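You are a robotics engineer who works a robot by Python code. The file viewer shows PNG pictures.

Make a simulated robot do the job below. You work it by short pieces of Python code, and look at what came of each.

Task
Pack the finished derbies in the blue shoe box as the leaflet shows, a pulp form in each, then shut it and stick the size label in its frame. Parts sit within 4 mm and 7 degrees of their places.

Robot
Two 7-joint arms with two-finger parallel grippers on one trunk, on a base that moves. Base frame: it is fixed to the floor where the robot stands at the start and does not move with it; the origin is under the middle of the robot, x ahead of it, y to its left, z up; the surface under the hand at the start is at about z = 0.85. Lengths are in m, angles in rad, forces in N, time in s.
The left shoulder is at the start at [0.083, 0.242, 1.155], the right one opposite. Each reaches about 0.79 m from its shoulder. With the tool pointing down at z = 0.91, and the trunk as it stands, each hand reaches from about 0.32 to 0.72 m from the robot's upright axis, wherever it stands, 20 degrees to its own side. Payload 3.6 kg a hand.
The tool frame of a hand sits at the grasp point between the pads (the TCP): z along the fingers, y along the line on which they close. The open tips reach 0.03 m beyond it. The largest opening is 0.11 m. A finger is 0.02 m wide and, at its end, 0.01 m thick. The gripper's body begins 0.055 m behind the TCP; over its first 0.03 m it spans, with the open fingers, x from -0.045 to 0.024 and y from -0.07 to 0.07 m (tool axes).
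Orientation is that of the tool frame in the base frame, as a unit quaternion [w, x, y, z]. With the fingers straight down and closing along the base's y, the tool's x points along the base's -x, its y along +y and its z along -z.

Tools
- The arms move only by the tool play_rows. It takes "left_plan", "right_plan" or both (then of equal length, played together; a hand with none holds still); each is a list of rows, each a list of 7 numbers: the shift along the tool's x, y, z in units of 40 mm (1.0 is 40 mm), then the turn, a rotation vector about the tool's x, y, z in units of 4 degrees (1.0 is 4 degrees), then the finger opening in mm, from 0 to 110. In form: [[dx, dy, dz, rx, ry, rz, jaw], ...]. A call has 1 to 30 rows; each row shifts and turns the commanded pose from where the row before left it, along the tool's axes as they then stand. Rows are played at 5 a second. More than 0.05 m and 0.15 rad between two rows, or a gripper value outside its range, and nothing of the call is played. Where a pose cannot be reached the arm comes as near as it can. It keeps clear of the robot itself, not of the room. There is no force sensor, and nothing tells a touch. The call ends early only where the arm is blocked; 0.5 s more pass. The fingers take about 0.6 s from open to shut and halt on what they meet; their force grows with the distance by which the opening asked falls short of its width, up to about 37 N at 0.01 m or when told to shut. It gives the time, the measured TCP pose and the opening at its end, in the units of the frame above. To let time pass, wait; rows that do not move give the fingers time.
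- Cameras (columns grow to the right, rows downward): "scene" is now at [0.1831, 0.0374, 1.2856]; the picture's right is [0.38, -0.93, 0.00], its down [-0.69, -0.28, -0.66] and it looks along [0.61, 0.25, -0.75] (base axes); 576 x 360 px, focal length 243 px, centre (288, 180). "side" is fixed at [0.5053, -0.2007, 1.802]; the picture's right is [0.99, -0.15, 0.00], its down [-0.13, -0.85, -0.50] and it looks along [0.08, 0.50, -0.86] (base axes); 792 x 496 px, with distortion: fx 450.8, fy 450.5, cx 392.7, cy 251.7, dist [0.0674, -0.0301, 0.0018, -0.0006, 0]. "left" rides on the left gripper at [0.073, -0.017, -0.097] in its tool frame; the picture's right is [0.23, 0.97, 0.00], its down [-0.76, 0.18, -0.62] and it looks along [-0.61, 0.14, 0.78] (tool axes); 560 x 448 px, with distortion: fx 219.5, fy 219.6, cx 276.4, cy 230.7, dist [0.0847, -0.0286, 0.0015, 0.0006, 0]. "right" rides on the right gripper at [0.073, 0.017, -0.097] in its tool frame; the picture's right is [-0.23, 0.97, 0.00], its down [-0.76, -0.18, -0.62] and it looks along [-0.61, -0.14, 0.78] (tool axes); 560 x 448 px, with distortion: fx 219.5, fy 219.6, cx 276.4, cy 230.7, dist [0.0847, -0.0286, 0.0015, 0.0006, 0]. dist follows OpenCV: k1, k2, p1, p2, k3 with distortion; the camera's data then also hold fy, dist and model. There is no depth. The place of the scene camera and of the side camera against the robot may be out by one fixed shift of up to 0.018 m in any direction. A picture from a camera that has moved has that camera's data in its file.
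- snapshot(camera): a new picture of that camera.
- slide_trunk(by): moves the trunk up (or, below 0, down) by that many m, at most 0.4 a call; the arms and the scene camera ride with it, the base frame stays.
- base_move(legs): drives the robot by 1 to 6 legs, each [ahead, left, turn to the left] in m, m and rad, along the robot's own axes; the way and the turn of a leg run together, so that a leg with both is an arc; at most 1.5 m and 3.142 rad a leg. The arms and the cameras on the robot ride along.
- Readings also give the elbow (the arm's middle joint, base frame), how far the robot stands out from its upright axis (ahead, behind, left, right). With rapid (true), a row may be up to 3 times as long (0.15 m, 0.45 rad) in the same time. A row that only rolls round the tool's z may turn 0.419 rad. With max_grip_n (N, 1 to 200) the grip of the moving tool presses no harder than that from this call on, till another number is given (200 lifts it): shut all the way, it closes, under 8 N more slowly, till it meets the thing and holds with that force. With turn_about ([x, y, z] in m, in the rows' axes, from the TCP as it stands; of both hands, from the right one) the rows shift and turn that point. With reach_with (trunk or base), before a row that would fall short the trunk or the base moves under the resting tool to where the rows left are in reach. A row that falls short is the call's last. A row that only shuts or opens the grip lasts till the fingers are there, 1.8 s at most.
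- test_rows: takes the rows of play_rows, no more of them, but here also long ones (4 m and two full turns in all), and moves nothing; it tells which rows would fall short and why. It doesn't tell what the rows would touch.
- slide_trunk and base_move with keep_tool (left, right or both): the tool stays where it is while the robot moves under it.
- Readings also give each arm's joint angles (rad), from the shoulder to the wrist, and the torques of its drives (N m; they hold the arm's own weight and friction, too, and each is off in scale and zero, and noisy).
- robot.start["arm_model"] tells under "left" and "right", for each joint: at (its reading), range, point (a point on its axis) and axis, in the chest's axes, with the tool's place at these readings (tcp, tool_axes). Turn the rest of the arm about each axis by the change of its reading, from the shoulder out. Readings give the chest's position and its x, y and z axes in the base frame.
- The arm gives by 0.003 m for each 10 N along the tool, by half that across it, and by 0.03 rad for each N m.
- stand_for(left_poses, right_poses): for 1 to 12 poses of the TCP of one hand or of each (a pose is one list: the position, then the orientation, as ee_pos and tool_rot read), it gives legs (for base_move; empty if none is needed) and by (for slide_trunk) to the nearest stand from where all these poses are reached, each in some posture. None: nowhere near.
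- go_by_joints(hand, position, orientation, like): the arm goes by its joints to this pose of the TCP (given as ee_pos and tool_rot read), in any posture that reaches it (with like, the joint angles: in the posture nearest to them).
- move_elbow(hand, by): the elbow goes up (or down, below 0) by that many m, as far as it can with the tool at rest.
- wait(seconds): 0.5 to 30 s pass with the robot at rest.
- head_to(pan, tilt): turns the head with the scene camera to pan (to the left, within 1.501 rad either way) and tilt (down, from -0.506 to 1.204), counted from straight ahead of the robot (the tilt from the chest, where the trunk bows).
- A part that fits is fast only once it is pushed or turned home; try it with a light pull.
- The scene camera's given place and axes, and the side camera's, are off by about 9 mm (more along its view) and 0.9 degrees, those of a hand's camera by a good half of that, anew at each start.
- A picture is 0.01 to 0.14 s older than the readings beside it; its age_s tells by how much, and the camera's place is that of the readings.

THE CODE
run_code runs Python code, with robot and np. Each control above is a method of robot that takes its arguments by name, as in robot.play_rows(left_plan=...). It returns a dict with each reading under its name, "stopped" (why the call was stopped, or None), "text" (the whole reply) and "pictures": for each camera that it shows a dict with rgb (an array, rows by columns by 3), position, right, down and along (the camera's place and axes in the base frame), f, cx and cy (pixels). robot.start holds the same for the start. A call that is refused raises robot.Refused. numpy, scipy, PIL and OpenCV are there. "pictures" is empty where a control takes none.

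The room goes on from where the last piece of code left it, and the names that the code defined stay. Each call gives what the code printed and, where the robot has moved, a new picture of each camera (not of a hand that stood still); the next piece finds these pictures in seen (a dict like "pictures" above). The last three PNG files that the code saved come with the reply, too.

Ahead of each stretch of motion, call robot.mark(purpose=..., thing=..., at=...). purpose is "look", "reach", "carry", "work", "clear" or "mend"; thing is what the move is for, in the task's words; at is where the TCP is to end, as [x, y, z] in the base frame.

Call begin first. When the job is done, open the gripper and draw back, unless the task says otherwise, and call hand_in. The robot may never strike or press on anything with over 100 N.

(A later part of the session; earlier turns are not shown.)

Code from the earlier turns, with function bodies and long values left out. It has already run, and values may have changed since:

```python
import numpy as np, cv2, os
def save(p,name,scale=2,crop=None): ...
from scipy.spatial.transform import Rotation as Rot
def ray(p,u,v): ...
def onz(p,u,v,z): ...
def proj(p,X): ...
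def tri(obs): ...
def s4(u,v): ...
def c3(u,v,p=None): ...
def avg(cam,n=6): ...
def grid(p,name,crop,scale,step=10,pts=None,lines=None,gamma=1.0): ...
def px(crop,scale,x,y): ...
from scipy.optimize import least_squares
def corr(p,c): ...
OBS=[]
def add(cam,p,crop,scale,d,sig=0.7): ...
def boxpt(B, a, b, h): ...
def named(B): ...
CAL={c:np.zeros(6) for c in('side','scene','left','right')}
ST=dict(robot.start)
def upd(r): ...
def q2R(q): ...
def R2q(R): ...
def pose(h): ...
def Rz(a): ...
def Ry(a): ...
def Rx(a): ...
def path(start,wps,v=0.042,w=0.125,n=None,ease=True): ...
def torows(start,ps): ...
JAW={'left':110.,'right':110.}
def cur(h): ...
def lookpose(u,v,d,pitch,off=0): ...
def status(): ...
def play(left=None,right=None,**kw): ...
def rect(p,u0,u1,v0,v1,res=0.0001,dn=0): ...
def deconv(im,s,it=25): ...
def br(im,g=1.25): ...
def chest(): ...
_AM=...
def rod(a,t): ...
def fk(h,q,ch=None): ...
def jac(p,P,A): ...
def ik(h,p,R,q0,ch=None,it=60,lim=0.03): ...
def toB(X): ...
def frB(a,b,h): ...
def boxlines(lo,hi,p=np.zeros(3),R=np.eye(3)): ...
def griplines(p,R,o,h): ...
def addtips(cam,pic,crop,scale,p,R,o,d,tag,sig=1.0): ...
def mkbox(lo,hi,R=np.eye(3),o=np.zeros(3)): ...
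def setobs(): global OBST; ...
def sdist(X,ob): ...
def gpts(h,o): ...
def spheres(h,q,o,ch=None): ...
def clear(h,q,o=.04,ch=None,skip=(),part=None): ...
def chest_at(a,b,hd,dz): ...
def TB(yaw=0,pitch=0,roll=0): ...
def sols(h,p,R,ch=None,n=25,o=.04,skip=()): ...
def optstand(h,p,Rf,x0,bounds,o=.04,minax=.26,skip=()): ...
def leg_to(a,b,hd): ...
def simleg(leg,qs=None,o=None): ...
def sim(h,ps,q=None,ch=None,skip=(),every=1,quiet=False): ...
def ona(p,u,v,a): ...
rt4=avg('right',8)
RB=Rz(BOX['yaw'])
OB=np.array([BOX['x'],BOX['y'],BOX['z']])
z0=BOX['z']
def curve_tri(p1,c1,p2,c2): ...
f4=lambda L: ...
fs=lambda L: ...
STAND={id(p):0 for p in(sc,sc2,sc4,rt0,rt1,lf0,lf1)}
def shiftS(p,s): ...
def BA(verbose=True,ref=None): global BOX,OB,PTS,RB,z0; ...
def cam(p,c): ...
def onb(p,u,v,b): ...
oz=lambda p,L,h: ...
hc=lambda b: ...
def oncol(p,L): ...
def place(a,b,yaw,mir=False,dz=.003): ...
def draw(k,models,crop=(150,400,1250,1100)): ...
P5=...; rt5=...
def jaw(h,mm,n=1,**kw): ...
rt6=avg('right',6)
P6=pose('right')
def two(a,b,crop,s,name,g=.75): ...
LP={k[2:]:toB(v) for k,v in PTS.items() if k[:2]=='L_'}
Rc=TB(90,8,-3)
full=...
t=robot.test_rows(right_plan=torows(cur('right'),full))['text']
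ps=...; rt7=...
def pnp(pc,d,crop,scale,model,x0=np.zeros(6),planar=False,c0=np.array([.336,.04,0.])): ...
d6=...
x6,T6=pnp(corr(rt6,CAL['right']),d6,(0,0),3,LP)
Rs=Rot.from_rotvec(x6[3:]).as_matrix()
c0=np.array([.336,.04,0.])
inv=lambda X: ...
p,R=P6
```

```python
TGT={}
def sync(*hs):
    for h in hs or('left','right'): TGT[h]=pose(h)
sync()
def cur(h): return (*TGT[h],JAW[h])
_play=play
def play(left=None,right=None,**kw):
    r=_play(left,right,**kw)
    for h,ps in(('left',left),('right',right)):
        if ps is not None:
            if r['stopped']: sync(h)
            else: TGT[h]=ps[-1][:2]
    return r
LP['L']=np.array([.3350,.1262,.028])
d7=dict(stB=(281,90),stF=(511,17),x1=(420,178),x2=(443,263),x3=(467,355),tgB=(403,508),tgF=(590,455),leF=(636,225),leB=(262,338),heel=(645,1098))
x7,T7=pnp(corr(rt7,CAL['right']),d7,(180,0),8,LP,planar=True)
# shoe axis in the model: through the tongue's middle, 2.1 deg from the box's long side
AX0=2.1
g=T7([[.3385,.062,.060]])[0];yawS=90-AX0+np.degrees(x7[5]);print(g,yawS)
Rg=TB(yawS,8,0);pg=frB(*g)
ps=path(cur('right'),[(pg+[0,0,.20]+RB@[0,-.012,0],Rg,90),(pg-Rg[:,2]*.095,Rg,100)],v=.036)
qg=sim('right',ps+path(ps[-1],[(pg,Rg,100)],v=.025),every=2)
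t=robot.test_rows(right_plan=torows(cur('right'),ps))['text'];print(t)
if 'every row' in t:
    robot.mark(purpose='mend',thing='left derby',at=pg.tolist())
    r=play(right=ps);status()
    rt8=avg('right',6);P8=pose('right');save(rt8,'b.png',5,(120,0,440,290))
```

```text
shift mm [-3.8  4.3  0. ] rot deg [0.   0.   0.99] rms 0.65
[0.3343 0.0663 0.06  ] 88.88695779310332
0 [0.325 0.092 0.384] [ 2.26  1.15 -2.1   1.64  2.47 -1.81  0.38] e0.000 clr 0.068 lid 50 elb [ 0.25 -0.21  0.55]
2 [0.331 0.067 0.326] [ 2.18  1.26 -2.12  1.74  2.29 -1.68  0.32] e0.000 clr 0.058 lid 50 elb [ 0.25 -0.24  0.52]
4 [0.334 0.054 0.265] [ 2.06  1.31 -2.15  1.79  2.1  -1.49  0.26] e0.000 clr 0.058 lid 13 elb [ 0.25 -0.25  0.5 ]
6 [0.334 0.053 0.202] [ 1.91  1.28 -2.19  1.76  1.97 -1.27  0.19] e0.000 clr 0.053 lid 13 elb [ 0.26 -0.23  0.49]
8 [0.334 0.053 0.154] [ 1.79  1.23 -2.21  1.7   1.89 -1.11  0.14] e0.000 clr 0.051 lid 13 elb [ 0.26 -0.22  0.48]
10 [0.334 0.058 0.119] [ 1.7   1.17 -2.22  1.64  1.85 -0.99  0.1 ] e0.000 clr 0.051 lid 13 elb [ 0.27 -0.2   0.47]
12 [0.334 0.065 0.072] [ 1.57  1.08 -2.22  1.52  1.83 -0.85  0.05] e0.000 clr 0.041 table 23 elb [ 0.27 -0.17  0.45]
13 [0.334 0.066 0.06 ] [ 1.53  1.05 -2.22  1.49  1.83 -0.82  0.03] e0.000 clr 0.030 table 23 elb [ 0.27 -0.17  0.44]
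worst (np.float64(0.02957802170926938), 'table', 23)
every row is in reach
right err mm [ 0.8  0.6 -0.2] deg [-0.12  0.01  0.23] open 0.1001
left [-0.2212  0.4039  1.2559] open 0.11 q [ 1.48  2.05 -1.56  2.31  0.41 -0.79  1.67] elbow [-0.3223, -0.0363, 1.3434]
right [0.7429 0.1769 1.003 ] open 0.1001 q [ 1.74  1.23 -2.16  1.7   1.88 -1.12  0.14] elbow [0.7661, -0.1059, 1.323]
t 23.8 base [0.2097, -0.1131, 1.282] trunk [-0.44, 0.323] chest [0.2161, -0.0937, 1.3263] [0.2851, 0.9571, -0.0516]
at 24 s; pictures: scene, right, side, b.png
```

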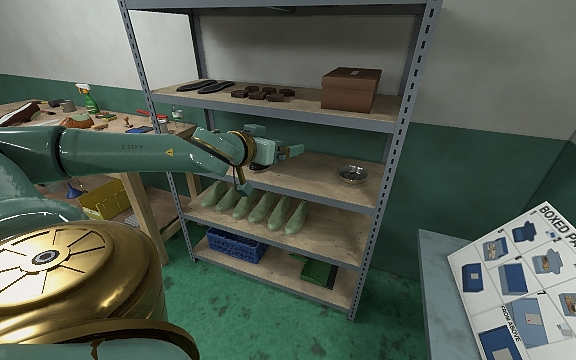

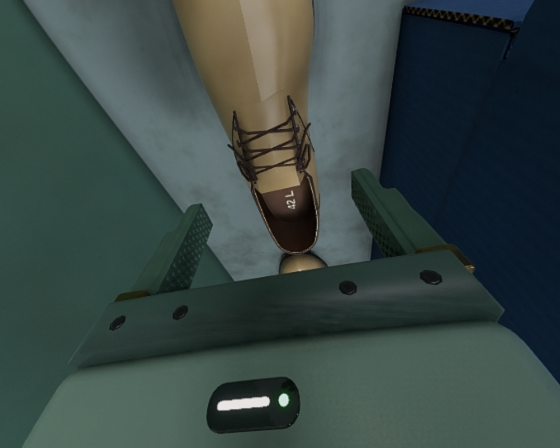

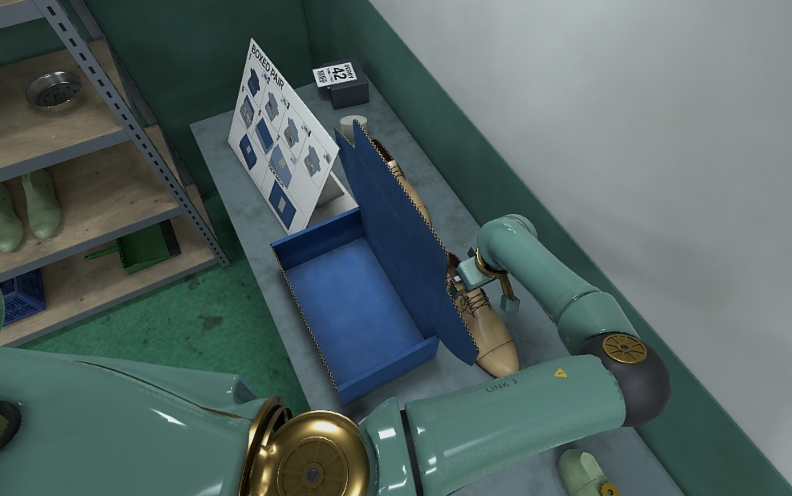

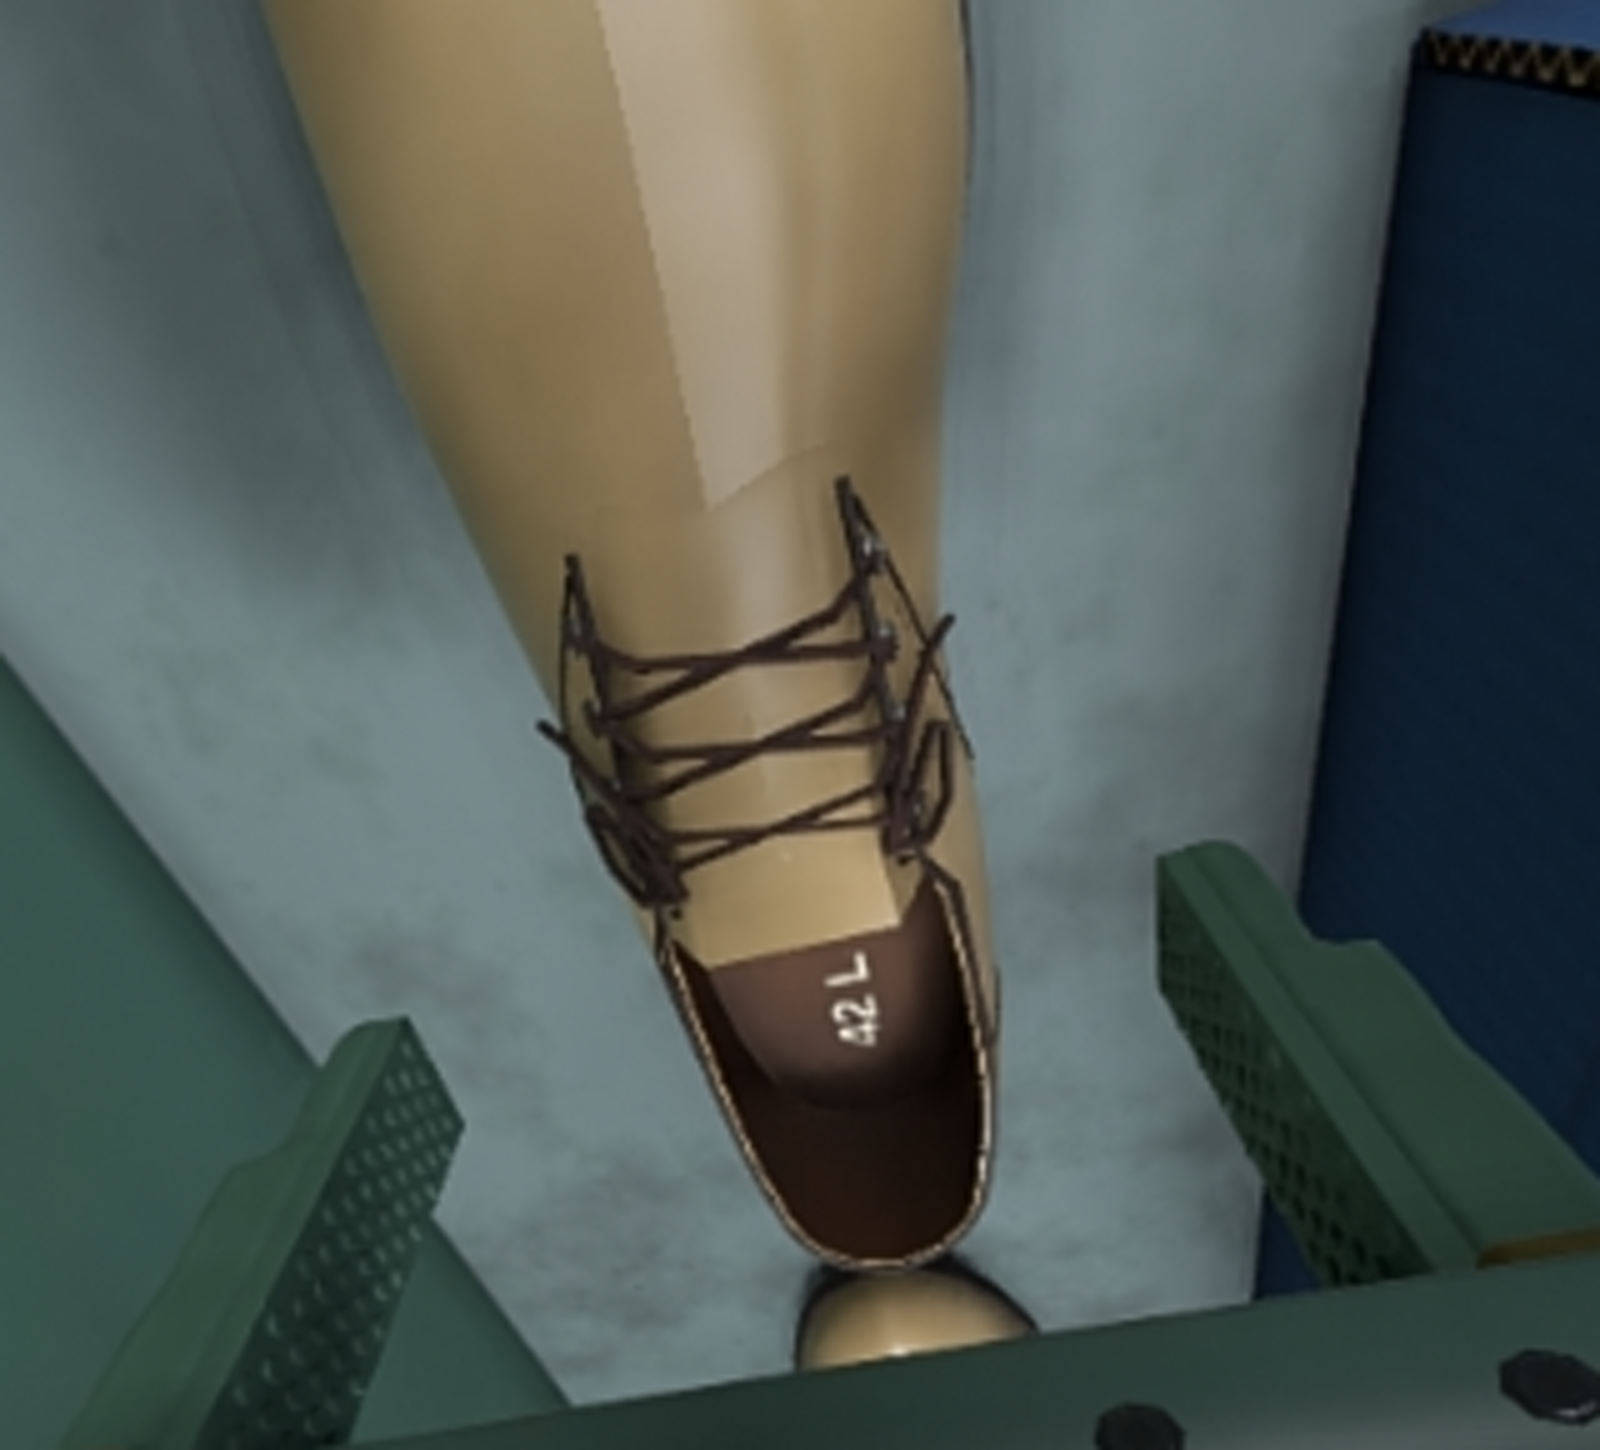

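```python
d8=dict(stB=(572,555),stF=(842,478),x1=(738,658),x2=(756,745),x3=(783,826),tgB=(711,968),tgF=(899,924),leF=(951,617),leB=(540,725),heel=(893,1270),kF=(955,885),L=(865,978),eF1=(873,560),eF2=(888,645),eB1=(575,645),eB2=(594,718),lo=(933,722))
rt8c=corr(rt8,CAL['right'])
x8,T8=pnp(rt8c,d8,(120,0),5,LP,planar=True)
pnp(rt8c,d8,(120,0),5,LP)
un8=lambda X:(X-c0-x8[:3]*[1,1,0])@Rz(x8[5])+c0
for hh in(.03,.045):
    print(hh,'front',[un8(toB(onz(rt8c,*a,z0+hh)))[:2].round(4).tolist() for a in f4([(965,200),(942,400),(936,560),(950,680),(975,790),(990,900),(1000,1000)])])
    print(hh,'back',[un8(toB(onz(rt8c,*a,z0+hh)))[:2].round(4).tolist() for a in f4([(335,200),(420,420),(500,600),(556,715),(595,840),(655,955)])])
g=T8([[.3385,.058,.060]])[0];yawS=90-AX0+np.degrees(x8[5]);print(g,yawS)
Rg=TB(yawS,8,0);pg=frB(*g)
sync('right')
ps=path(cur('right'),[(pg-Rg[:,2]*.04,Rg,98),(pg,Rg,94)],v=.028)
r=play(right=ps);tq0=np.array(ST['right_joint torques'])
rt9=avg('right',4);P9=pose('right')
jaw('right',0);status()
rt10=avg('right',4);P10=pose('right');print('deflection',(P10[0]-P9[0])@RB*1000,np.degrees(Rot.from_matrix(RB.T@P10[1]@P9[1].T@RB).as_rotvec()))
two(rt9,rt10,(130,0,450,290),3,'b.png')
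```

```text
shift mm [-4.1  5.7  0. ] rot deg [0.  0.  1.6] rms 0.83
shift mm [-3.9  6.6 -1.8] rot deg [ 0.02 -0.07  1.61] rms 0.75
0.03 front [[0.292, -0.0064], [0.2988, 0.0159], [0.3034, 0.0385], [0.3042, 0.0599], [0.3026, 0.0837], [0.303, 0.1111], [0.3043, 0.1404]]
0.03 back [[0.3779, -0.0301], [0.3796, -0.004], [0.3796, 0.0233], [0.3786, 0.0449], [0.3818, 0.0716], [0.3801, 0.1029]]
0.045 front [[0.294, -0.0088], [0.3003, 0.012], [0.3045, 0.033], [0.3052, 0.0528], [0.3038, 0.0749], [0.3042, 0.1004], [0.3054, 0.1276]]
0.045 back [[0.3737, -0.0308], [0.3753, -0.0066], [0.3753, 0.0189], [0.3744, 0.0389], [0.3774, 0.0637], [0.3757, 0.0928]]
[0.3339 0.0638 0.06  ] 89.49720063239528
right err mm [-0.9 -0.4  0.3] deg [-0.11 -0.01 -0.06] open 0.0941
right open 0.0699 None
left [-0.2211  0.4039  1.2559] open 0.11 q [ 1.48  2.05 -1.56  2.31  0.41 -0.79  1.67] elbow [-0.3223, -0.0363, 1.3434]
right [0.7375 0.1858 0.9093] open 0.0699 q [ 1.47  1.07 -2.14  1.48  1.81 -0.85  0.03] elbow [0.7525, -0.0552, 1.2819]
t 26.5 base [0.2098, -0.1131, 1.282] trunk [-0.44, 0.323] chest [0.216, -0.0938, 1.3264] [0.2853, 0.9571, -0.0515]
deflection [-0.1599 -0.1563 -0.1   ] [-0.  0. -0.]
at 27 s; pictures: scene, right, side, b.png
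```

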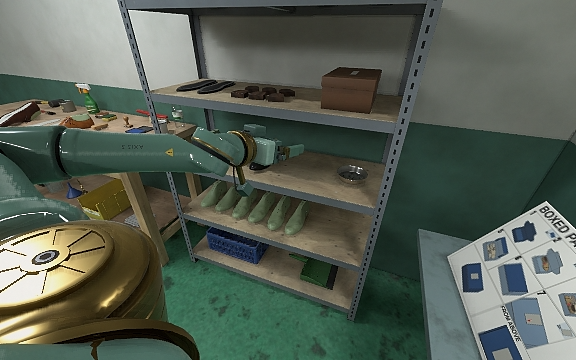

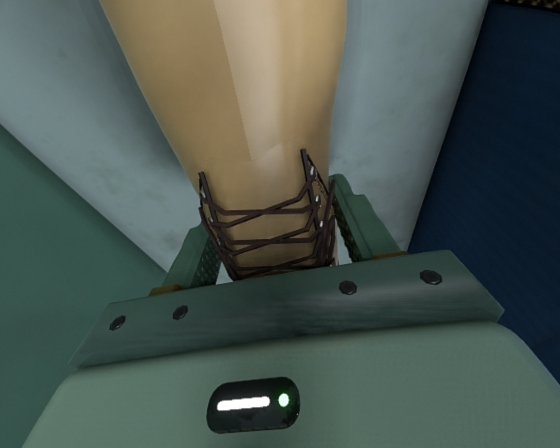

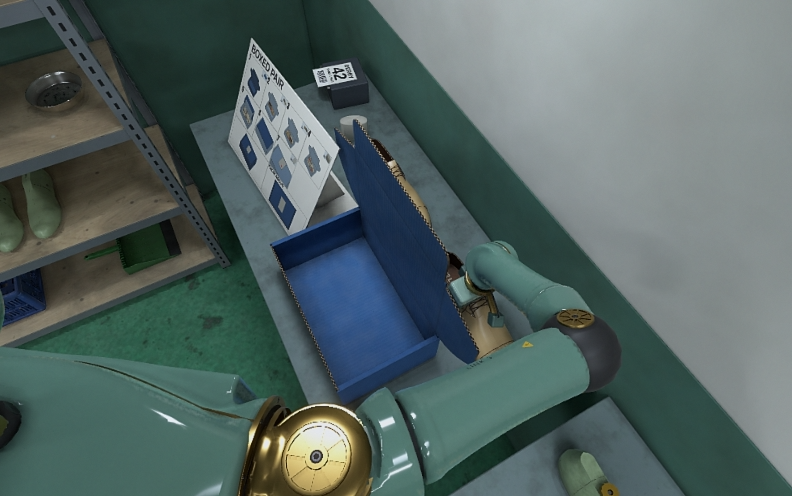

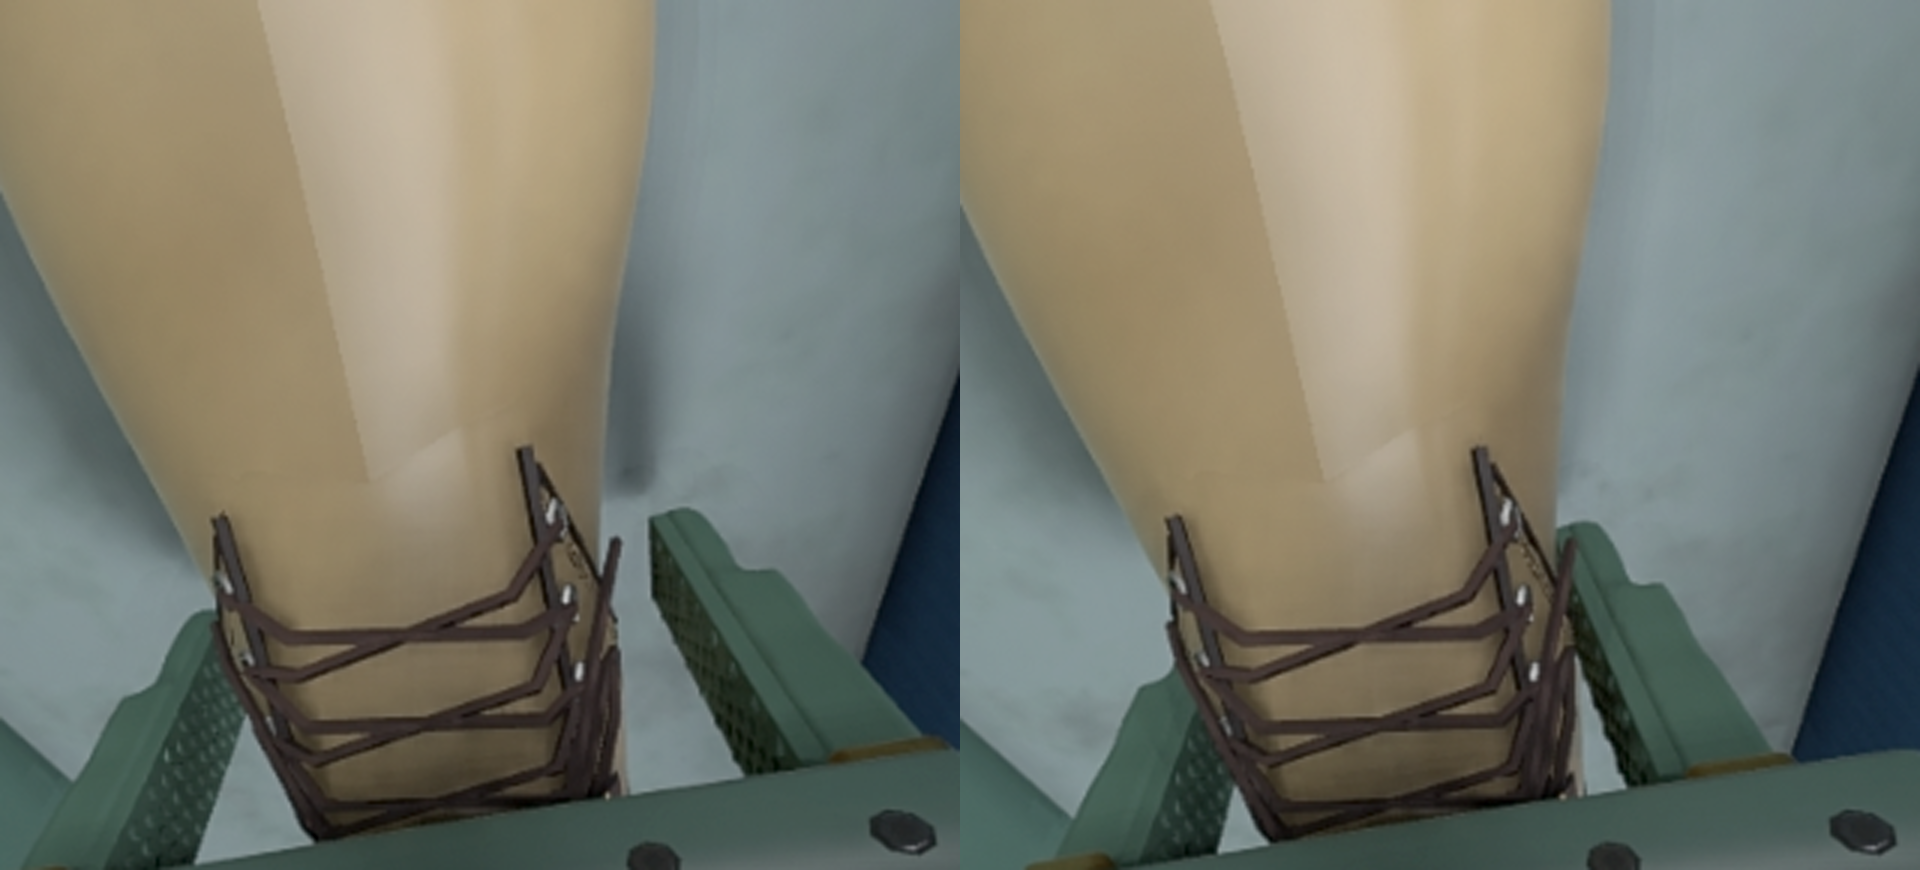

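```python
robot.mark(purpose='carry',thing='left derby',at=frB(.157,.21,.063).tolist())
ps=path(cur('right'),[(pg+[0,0,.045],Rg,0)],v=.014)
r=play(right=ps);status()
rt11=avg('right',4);P11=pose('right');two(rt10,rt11,(130,0,450,290),3,'b.png');print(tq0,ST['right_joint torques'])
```

```text
right err mm [ 0.8 -1.1  0.6] deg [ 0.3  -0.02 -0.07] open 0.0699
left [-0.2209  0.404   1.256 ] open 0.11 q [ 1.48  2.05 -1.56  2.31  0.41 -0.79  1.67] elbow [-0.3223, -0.0363, 1.3434]
right [0.7393 0.1853 0.9547] open 0.0699 q [ 1.57  1.15 -2.12  1.6   1.82 -0.98  0.09] elbow [0.76, -0.081, 1.3063]
t 27.8 base [0.2097, -0.113, 1.282] trunk [-0.44, 0.323] chest [0.2163, -0.0936, 1.3263] [0.2851, 0.9571, -0.0518]
[10.65  2.14  6.87 -1.62 -0.22 -0.1   0.01] [10.57, 0.81, 8.99, -2.04, -0.1, 0.0, -0.05]
at 28 s; pictures: scene, right, side, b.png
```

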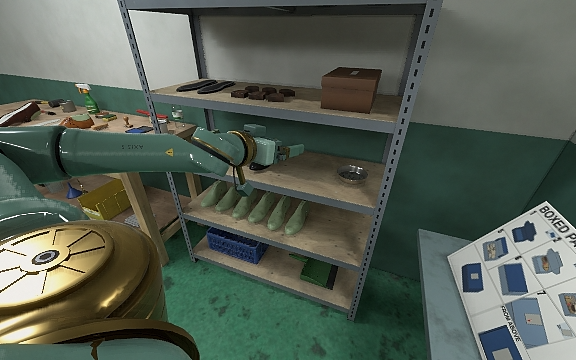

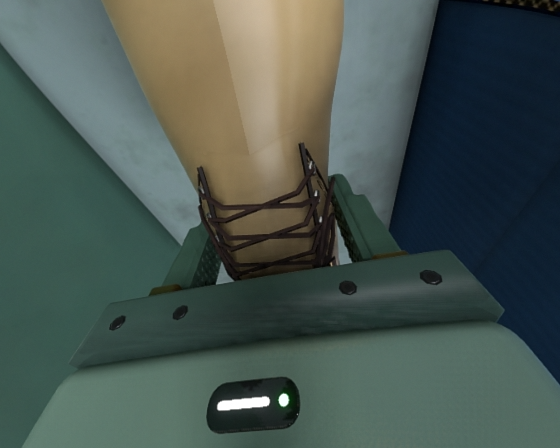

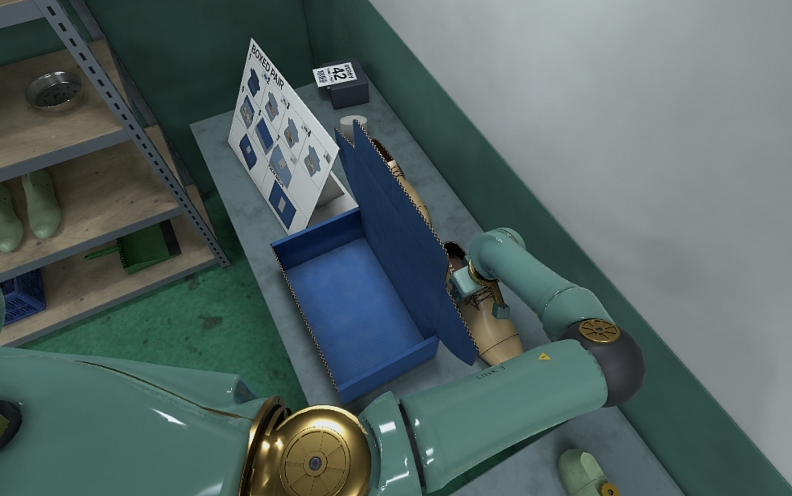

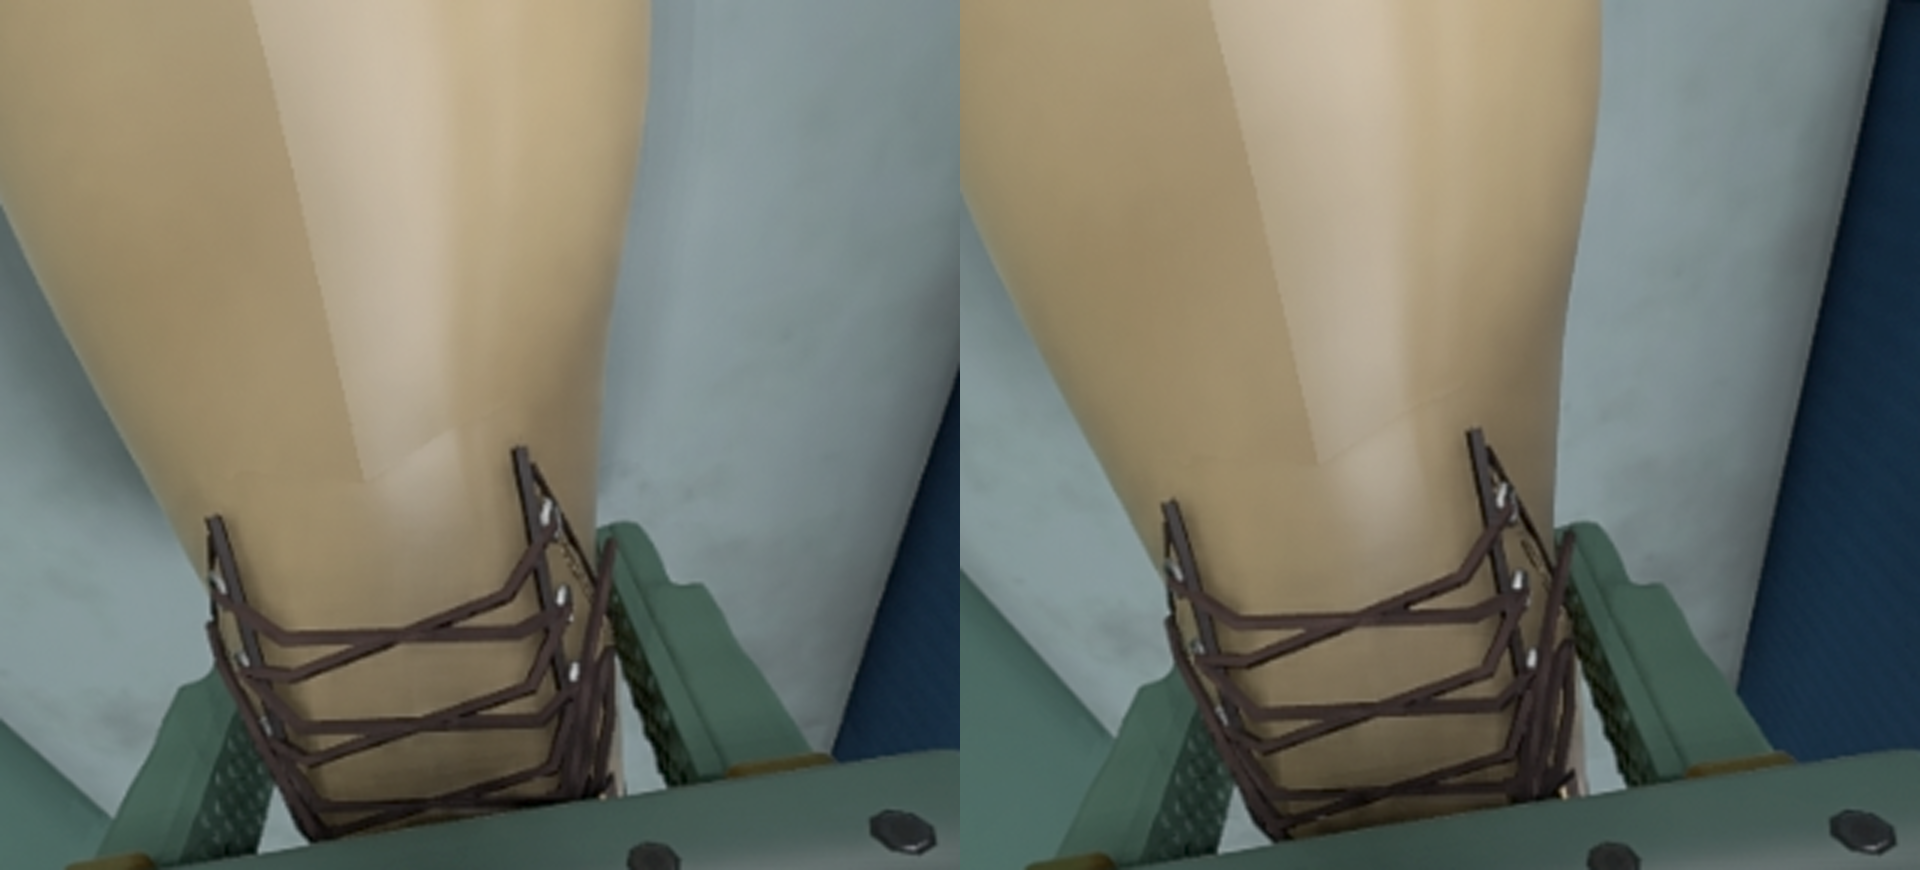

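```python
d10=dict(stB=(212,517),stF=(519,447),x1=(402,635),x2=(424,722),eF1=(550,527),eF2=(567,614),leF=(611,538),leB=(211,622))
d11=dict(stB=(209,501),stF=(513,429),x1=(396,618),x2=(419,709),eF1=(546,511),eF2=(563,599),leF=(610,532),leB=(210,617))
x10,T10=pnp(corr(rt10,CAL['right']),d10,(130,0),3,LP);x11,T11=pnp(corr(rt11,CAL['right']),d11,(130,0),3,LP)
def creep(a,b,box=(195,135,335,275)):
    f=lambda p:cv2.cvtColor(p['rgb'],cv2.COLOR_RGB2GRAY)
    A,B=f(a),f(b);m=np.zeros_like(A);m[box[1]:box[3]-20,box[0]+15:box[2]-15]=255
    p0=cv2.goodFeaturesToTrack(A,30,.05,5,mask=m);p1,s,_=cv2.calcOpticalFlowPyrLK(A,B,p0,None,winSize=(15,15))
    return np.median((p1-p0)[s[:,0]==1,0],0)
now=avg('right',3);print('lift',creep(rt10,rt11),'since',creep(rt11,now),robot.snapshot(camera='right').get('t'))
Rc=TB(90,4,-2)
up=[(frB(.336,.064,.25),TB(90,7,0),0),(frB(.334,.066,.46),TB(90,5,-1),0)]
over=[(frB(.27,.095,.545),Rc,0),(frB(.16,.15,.545),Rc,0),(frB(.10,.19,.50),TB(90,5,0),0)]
full=path(cur('right'),up+over,v=.032);sim('right',full,every=3)
t=robot.test_rows(right_plan=torows(cur('right'),full))['text'];print(t)
if 'every row' in t and np.abs(creep(rt11,now)).max()<1.5:
    r=play(right=path(cur('right'),up,v=.030));status()
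    rt12=avg('right',4);P12=pose('right');print('creep',creep(rt11,rt12))
```

```text
shift mm [-3.9  3.  -0.4] rot deg [-1.94  0.47  1.68] rms 2.26
shift mm [-4.2  4.9 43. ] rot deg [0.55 0.57 1.88] rms 2.0
lift [-1.5306 -5.6392] since [-0.0011 -0.0272] None
0 [0.334 0.064 0.12 ] [ 1.62  1.17 -2.12  1.62  1.84 -1.03  0.11] e0.000 clr 0.059 lid 51 elb [ 0.27 -0.2   0.46]
3 [0.336 0.064 0.213] [ 1.84  1.26 -2.08  1.74  1.99 -1.35  0.21] e0.000 clr 0.061 lid 51 elb [ 0.26 -0.23  0.49]
6 [0.336 0.064 0.307] [ 2.05  1.28 -2.03  1.76  2.2  -1.66  0.33] e0.000 clr 0.061 lid 49 elb [ 0.26 -0.24  0.51]
9 [0.335 0.065 0.4  ] [ 2.25  1.22 -2.    1.69  2.44 -1.96  0.46] e0.000 clr 0.080 lid 50 elb [ 0.25 -0.23  0.54]
12 [0.325 0.07  0.491] [ 2.44  1.09 -2.02  1.56  2.7  -2.22  0.6 ] e0.000 clr 0.112 lid 23 elb [ 0.24 -0.21  0.59]
14 [0.289 0.086 0.537] [ 2.63  0.95 -2.19  1.56  2.83 -2.18  0.63] e0.004 clr 0.116 lid 23 elb [ 0.22 -0.2   0.64]
15 [0.262 0.099 0.545] [ 2.63  0.92 -2.16  1.62  2.83 -2.14  0.7 ] e0.009 clr 0.107 lid 23 elb [ 0.22 -0.19  0.64]
16 [0.234 0.112 0.545] [ 2.61  0.89 -2.11  1.67  2.83 -2.11  0.77] e0.011 clr 0.099 lid 23 elb [ 0.22 -0.18  0.65]
17 [0.206 0.126 0.545] [ 2.58  0.86 -2.05  1.72  2.83 -2.08  0.85] e0.012 clr 0.097 lid 23 elb [ 0.22 -0.17  0.65]
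18 [0.179 0.14  0.545] [ 2.54  0.81 -1.98  1.75  2.83 -2.06  0.93] e0.013 clr 0.100 lid 11 elb [ 0.21 -0.15  0.66]
19 [0.152 0.155 0.544] [ 2.49  0.76 -1.9   1.76  2.83 -2.06  1.01] e0.013 clr 0.109 lid 11 elb [ 0.21 -0.13  0.66]
20 [0.128 0.17  0.531] [ 2.41  0.72 -1.82  1.77  2.83 -2.05  1.09] e0.005 clr 0.116 lid 11 elb [ 0.21 -0.11  0.65]
21 [0.109 0.183 0.511] [ 2.36  0.68 -1.79  1.79  2.79 -1.99  1.12] e0.000 clr 0.119 lid 11 elb [ 0.21 -0.1   0.65]
22 [0.1  0.19 0.5 ] [ 2.33  0.66 -1.78  1.81  2.76 -1.95  1.13] e0.000 clr 0.120 lid 11 elb [ 0.21 -0.09  0.64]
worst (np.float64(0.05910134721314801), 'lid', 51)
right hand would fall short: row 16, 18 (row 16: joint 5 at its end (1 is at the shoulder); short by 0.012 m and 0.0 rad; another posture of the arm reaches the last pose; with reach_with the robot looks for a place from which the rows are in reach)
at 28 s; pictures: scene, side
```

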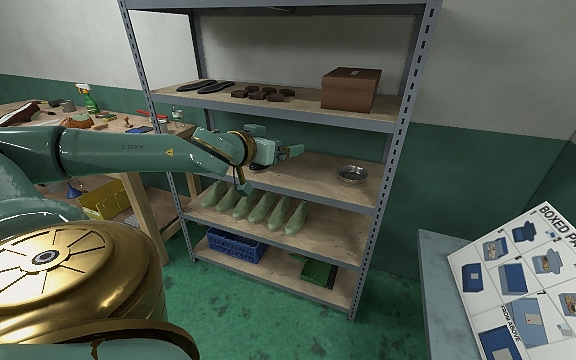

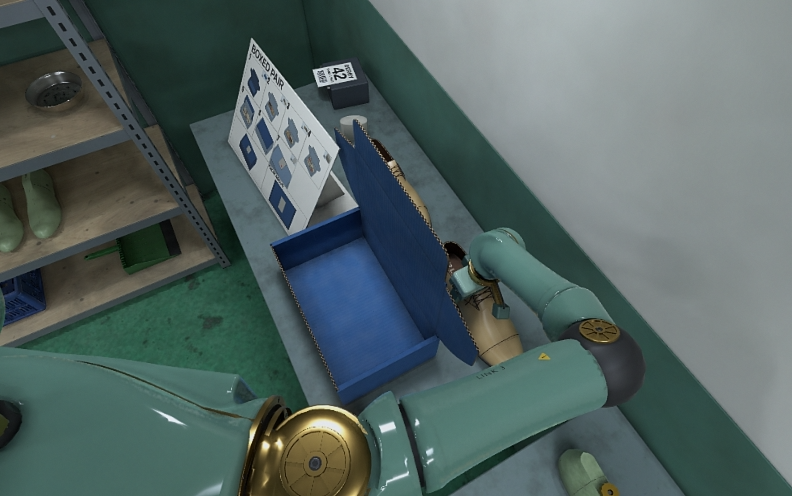

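```python
Rc=TB(90,5,-7)
up=[(frB(.336,.064,.25),TB(90,7,0),0),(frB(.334,.066,.44),TB(90,5,-4),0)]
over=[(frB(.275,.09,.525),Rc,0),(frB(.16,.15,.525),Rc,0),(frB(.10,.19,.49),TB(90,5,-2),0)]
full=path(cur('right'),up+over,v=.032);sim('right',full,quiet=True)
t=robot.test_rows(right_plan=torows(cur('right'),full))['text'];print(t)
if 'every row' in t:
    r=play(right=path(cur('right'),up,v=.030))
    rt12=avg('right',2);P12=pose('right');c=creep(rt11,rt12);print('creep',c)
    if np.abs(c).max()<3 and ST['right_opening']>.068:
        r=play(right=path(cur('right'),over,v=.032));rt13=avg('right',2);print('creep',creep(rt11,rt13))
    status()
```

```text
worst (np.float64(0.05838184791812222), 'lid', 50)
every row is in reach
right err mm [-1.3 -2.2 -1.1] deg [ 0.2  -0.17 -0.23] open 0.0699
creep [-10.0595  -2.5114]
left [-0.2209  0.4041  1.2559] open 0.11 q [ 1.47  2.06 -1.55  2.31  0.42 -0.79  1.67] elbow [-0.3202, -0.0396, 1.3453]
right [0.7365 0.1863 1.288 ] open 0.0699 q [ 2.35  1.18 -2.01  1.69  2.5  -2.07  0.55] elbow [0.7511, -0.1143, 1.4115]
t 30.8 base [0.2097, -0.113, 1.282] trunk [-0.44, 0.323] chest [0.2167, -0.0936, 1.3244] [0.2851, 0.957, -0.0528]
at 31 s; pictures: scene, right, side
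```

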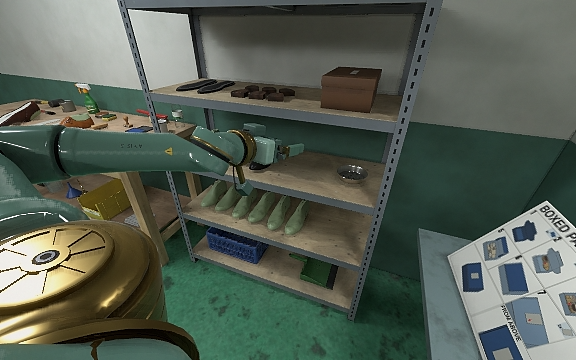

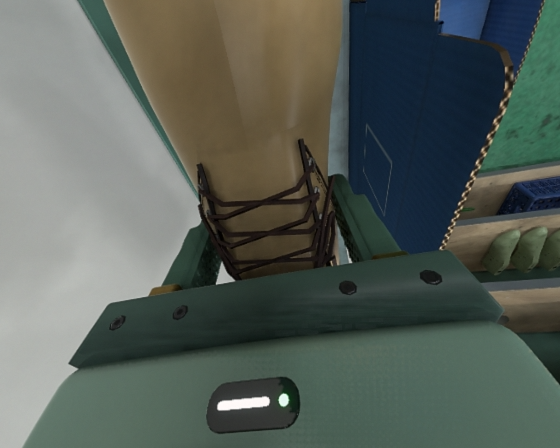

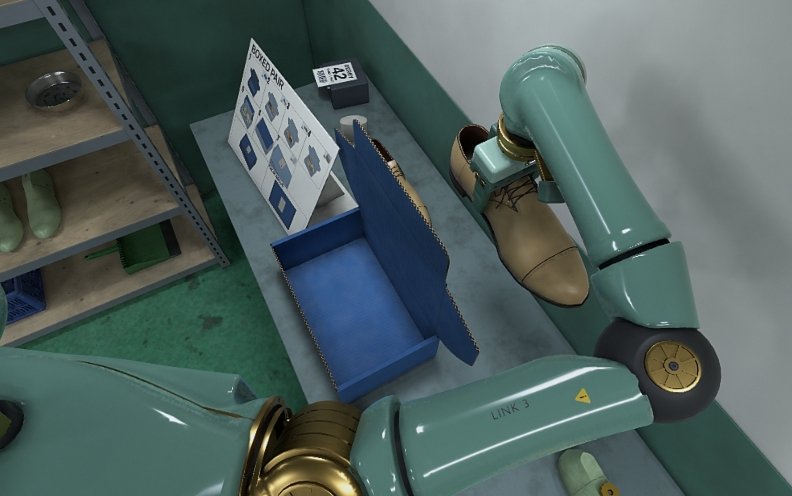

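```python
two(rt11,rt12,(130,0,450,290),3,'b.png',.6)
now=avg('right',3);print(creep(rt12,now))
sd12=avg('side',3)
save(sd12,'a.png',7,(430,100,620,320))
```

```text
[-0.0079  0.0393]
at 31 s; pictures: b.png, a.png
```

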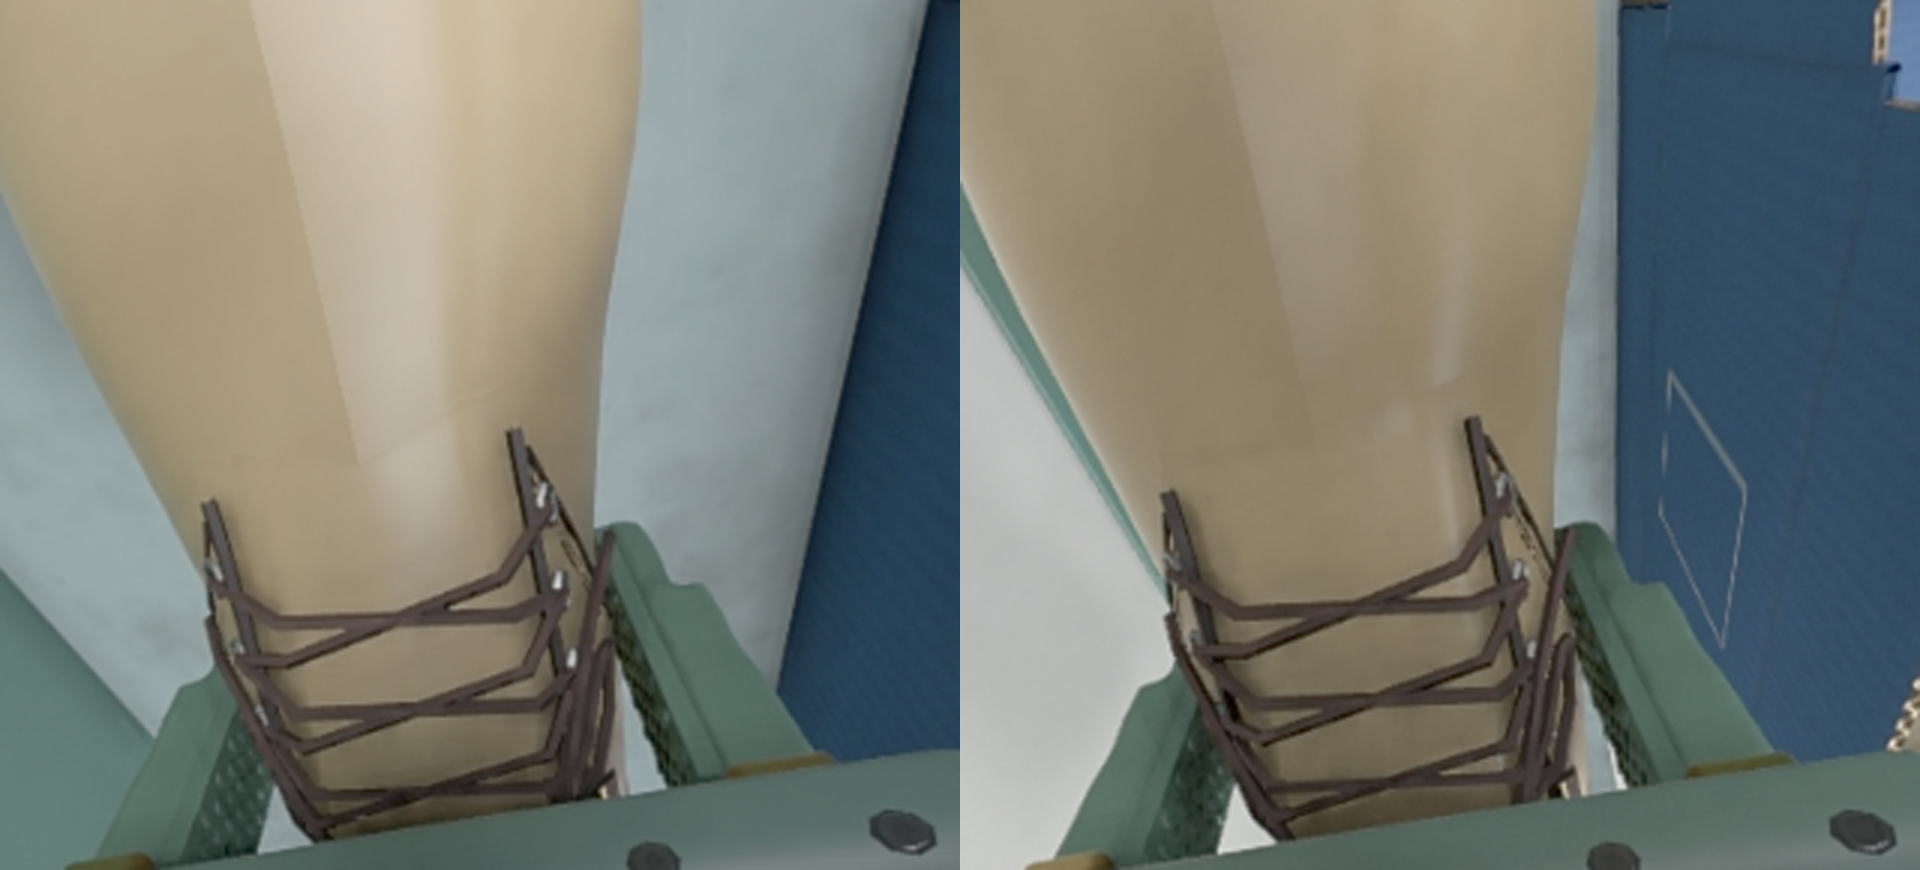

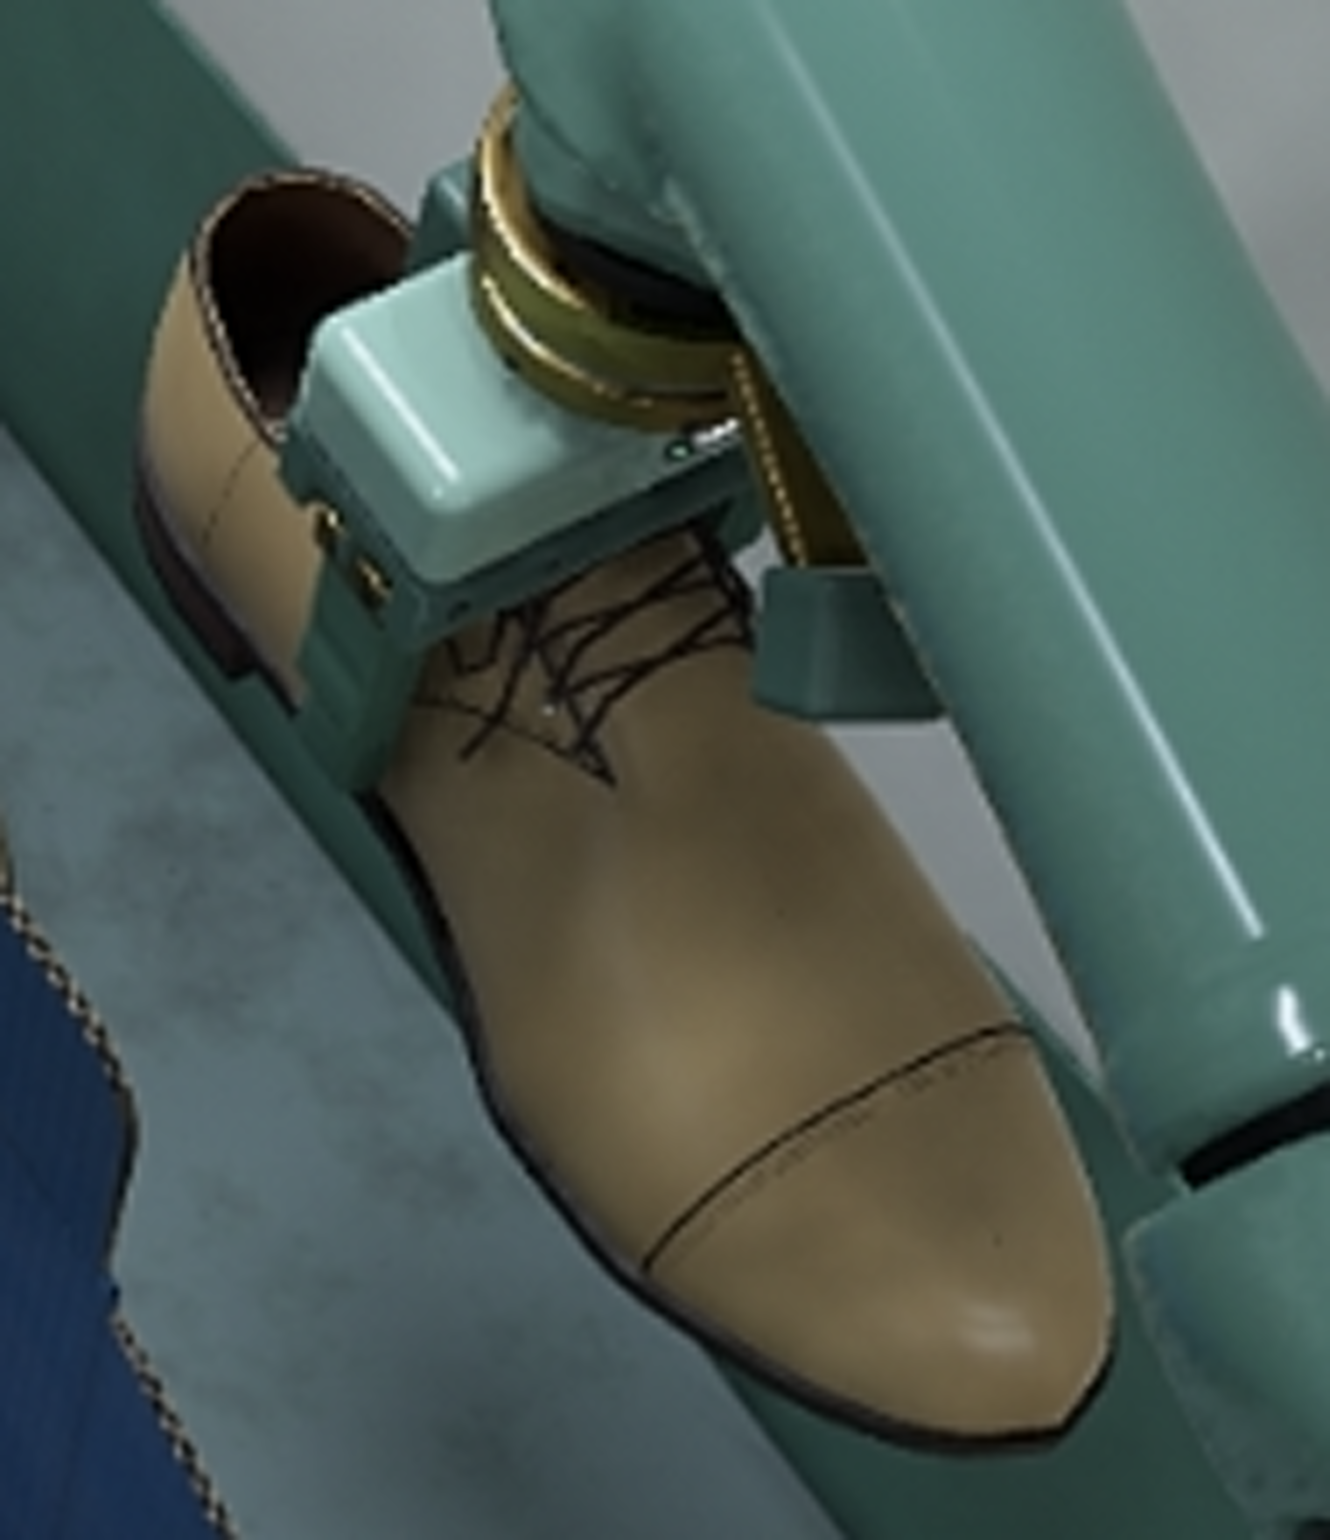

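```python
def elbow_sim(h,q,by,ch=None):
    q=np.array(q,float);x,X,P,A=fk(h,q,ch);zt=P[3][2]+by;rg=_AM[h]['rg']
    for i in range(300):
        _,_,P,A=fk(h,q,ch)
        if (zt-P[3][2])*np.sign(by)<1e-3: break
        n=np.linalg.svd(jac(x,P,A))[2][-1];dz=np.cross(A[:3],P[3]-P[:3])[:,2]@n[:3]
        if abs(dz)<2e-3: break
        q2,e=ik(h,x,X,q+n*np.sign(dz*by)*.02,ch)
        if e>1e-3 or np.abs(q2-q).max()<2e-3: break
        q=q2
    return q
over=[(frB(.275,.09,.525),Rc,0),(frB(.16,.15,.525),Rc,0),(frB(.105,.195,.45),TB(90,4,-2),0),(frB(.115,.205,.30),TB(90,4,0),0)]
ps=path(cur('right'),over,v=.034);q1=sim('right',ps,every=2)
print(robot.test_rows(right_plan=torows(cur('right'),ps))['text'])
for by in(.05,.08,.11):
    q2=elbow_sim('right',q1,by);print(by,q2.round(2),toB(fk('right',q2)[2][3]))
    pp=path(ps[-1],[(frB(.135,.208,.17),TB(90,4,0),0),(frB(.157,.21,.064),TB(90,4,-1),0)],v=.03)
    pp=[(a,b,70) for a,b,c in pp];q3=sim('right',pp,q2,quiet=True);print(q3.round(2),toB(fk('right',q3)[2][3]),clear('right',q3,.07,part='arm'))
    C,r_,n=spheres('right',q3,.07);print((sdist(C,OBST['lid'])-r_)[n:].round(3))
```

```text
0 [0.328 0.068 0.456] [ 2.39  1.15 -2.01  1.67  2.55 -2.11  0.58] e0.000 clr 0.104 lid 23 elb [ 0.25 -0.22  0.57]
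2 [0.297 0.081 0.513] [ 2.52  1.05 -2.03  1.65  2.7  -2.21  0.72] e0.000 clr 0.104 lid 23 elb [ 0.24 -0.21  0.61]
4 [0.239 0.107 0.525] [ 2.56  0.94 -2.03  1.75  2.75 -2.15  0.85] e0.000 clr 0.086 lid 23 elb [ 0.23 -0.19  0.63]
6 [0.18  0.138 0.525] [ 2.55  0.82 -2.    1.81  2.77 -2.05  0.96] e0.000 clr 0.089 lid 11 elb [ 0.21 -0.16  0.65]
8 [0.129 0.172 0.506] [ 2.49  0.69 -1.96  1.83  2.75 -1.92  1.02] e0.000 clr 0.099 lid 11 elb [ 0.2  -0.12  0.66]
10 [0.105 0.195 0.45 ] [ 2.35  0.64 -1.94  1.88  2.62 -1.75  1.04] e0.000 clr 0.097 lid 11 elb [ 0.21 -0.08  0.64]
12 [0.108 0.203 0.383] [ 2.2   0.66 -1.96  1.94  2.42 -1.62  1.02] e0.000 clr 0.062 lid 26 elb [ 0.23 -0.07  0.61]
14 [0.113 0.205 0.317] [ 2.05  0.67 -2.    1.96  2.22 -1.49  1.01] e0.000 clr 0.042 lid 24 elb [ 0.24 -0.06  0.57]
15 [0.115 0.205 0.3  ] [ 2.01  0.68 -2.    1.97  2.17 -1.47  1.01] e0.000 clr 0.040 lid 27 elb [ 0.24 -0.06  0.56]
worst (np.float64(0.040023997447429224), 'lid', 27)
every row is in reach
0.05 [ 2.22  0.57 -2.27  1.97  2.23 -1.21  0.86] [ 0.2176 -0.0494  0.6124]
worst (np.float64(-0.041487871913726965), 'lid', 72)
[ 1.64  0.47 -2.37  1.6   1.71 -0.84  0.78] [0.2252 0.0058 0.4591] (np.float64(-0.041487871913726965), 'lid', 13)
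[ 0.242  0.205  0.169  0.132  0.097  0.062  0.03   0.004 -0.005 -0.02  -0.037 -0.041 -0.034 -0.026 -0.019 -0.011 -0.003  0.004  0.012  0.002]
0.08 [ 2.33  0.48 -2.42  1.97  2.3  -1.05  0.74] [ 0.195  -0.0405  0.6427]
worst (np.float64(-0.028970536550944573), 'lid', 72)
[ 1.73  0.38 -2.54  1.6   1.78 -0.69  0.74] [0.2113 0.0275 0.4812] (np.float64(-0.028970536550944573), 'lid', 13)
[ 0.242  0.206  0.17   0.135  0.101  0.069  0.041  0.021  0.016  0.001 -0.017 -0.029 -0.025 -0.019 -0.012 -0.006  0.     0.007  0.013  0.002]
0.11 [ 2.41  0.38 -2.55  1.97  2.4  -0.91  0.61] [ 0.1699 -0.0302  0.6672]
worst (np.float64(-0.028962980355545554), 'lid', 72)
[ 1.73  0.38 -2.54  1.6   1.78 -0.69  0.74] [0.2113 0.0275 0.4812] (np.float64(-0.028962980355545554), 'lid', 13)
[ 0.242  0.206  0.17   0.135  0.101  0.069  0.041  0.021  0.016  0.001 -0.017 -0.029 -0.025 -0.019 -0.012 -0.006  0.     0.007  0.013  0.002]
at 31 s; pictures: scene, side
```

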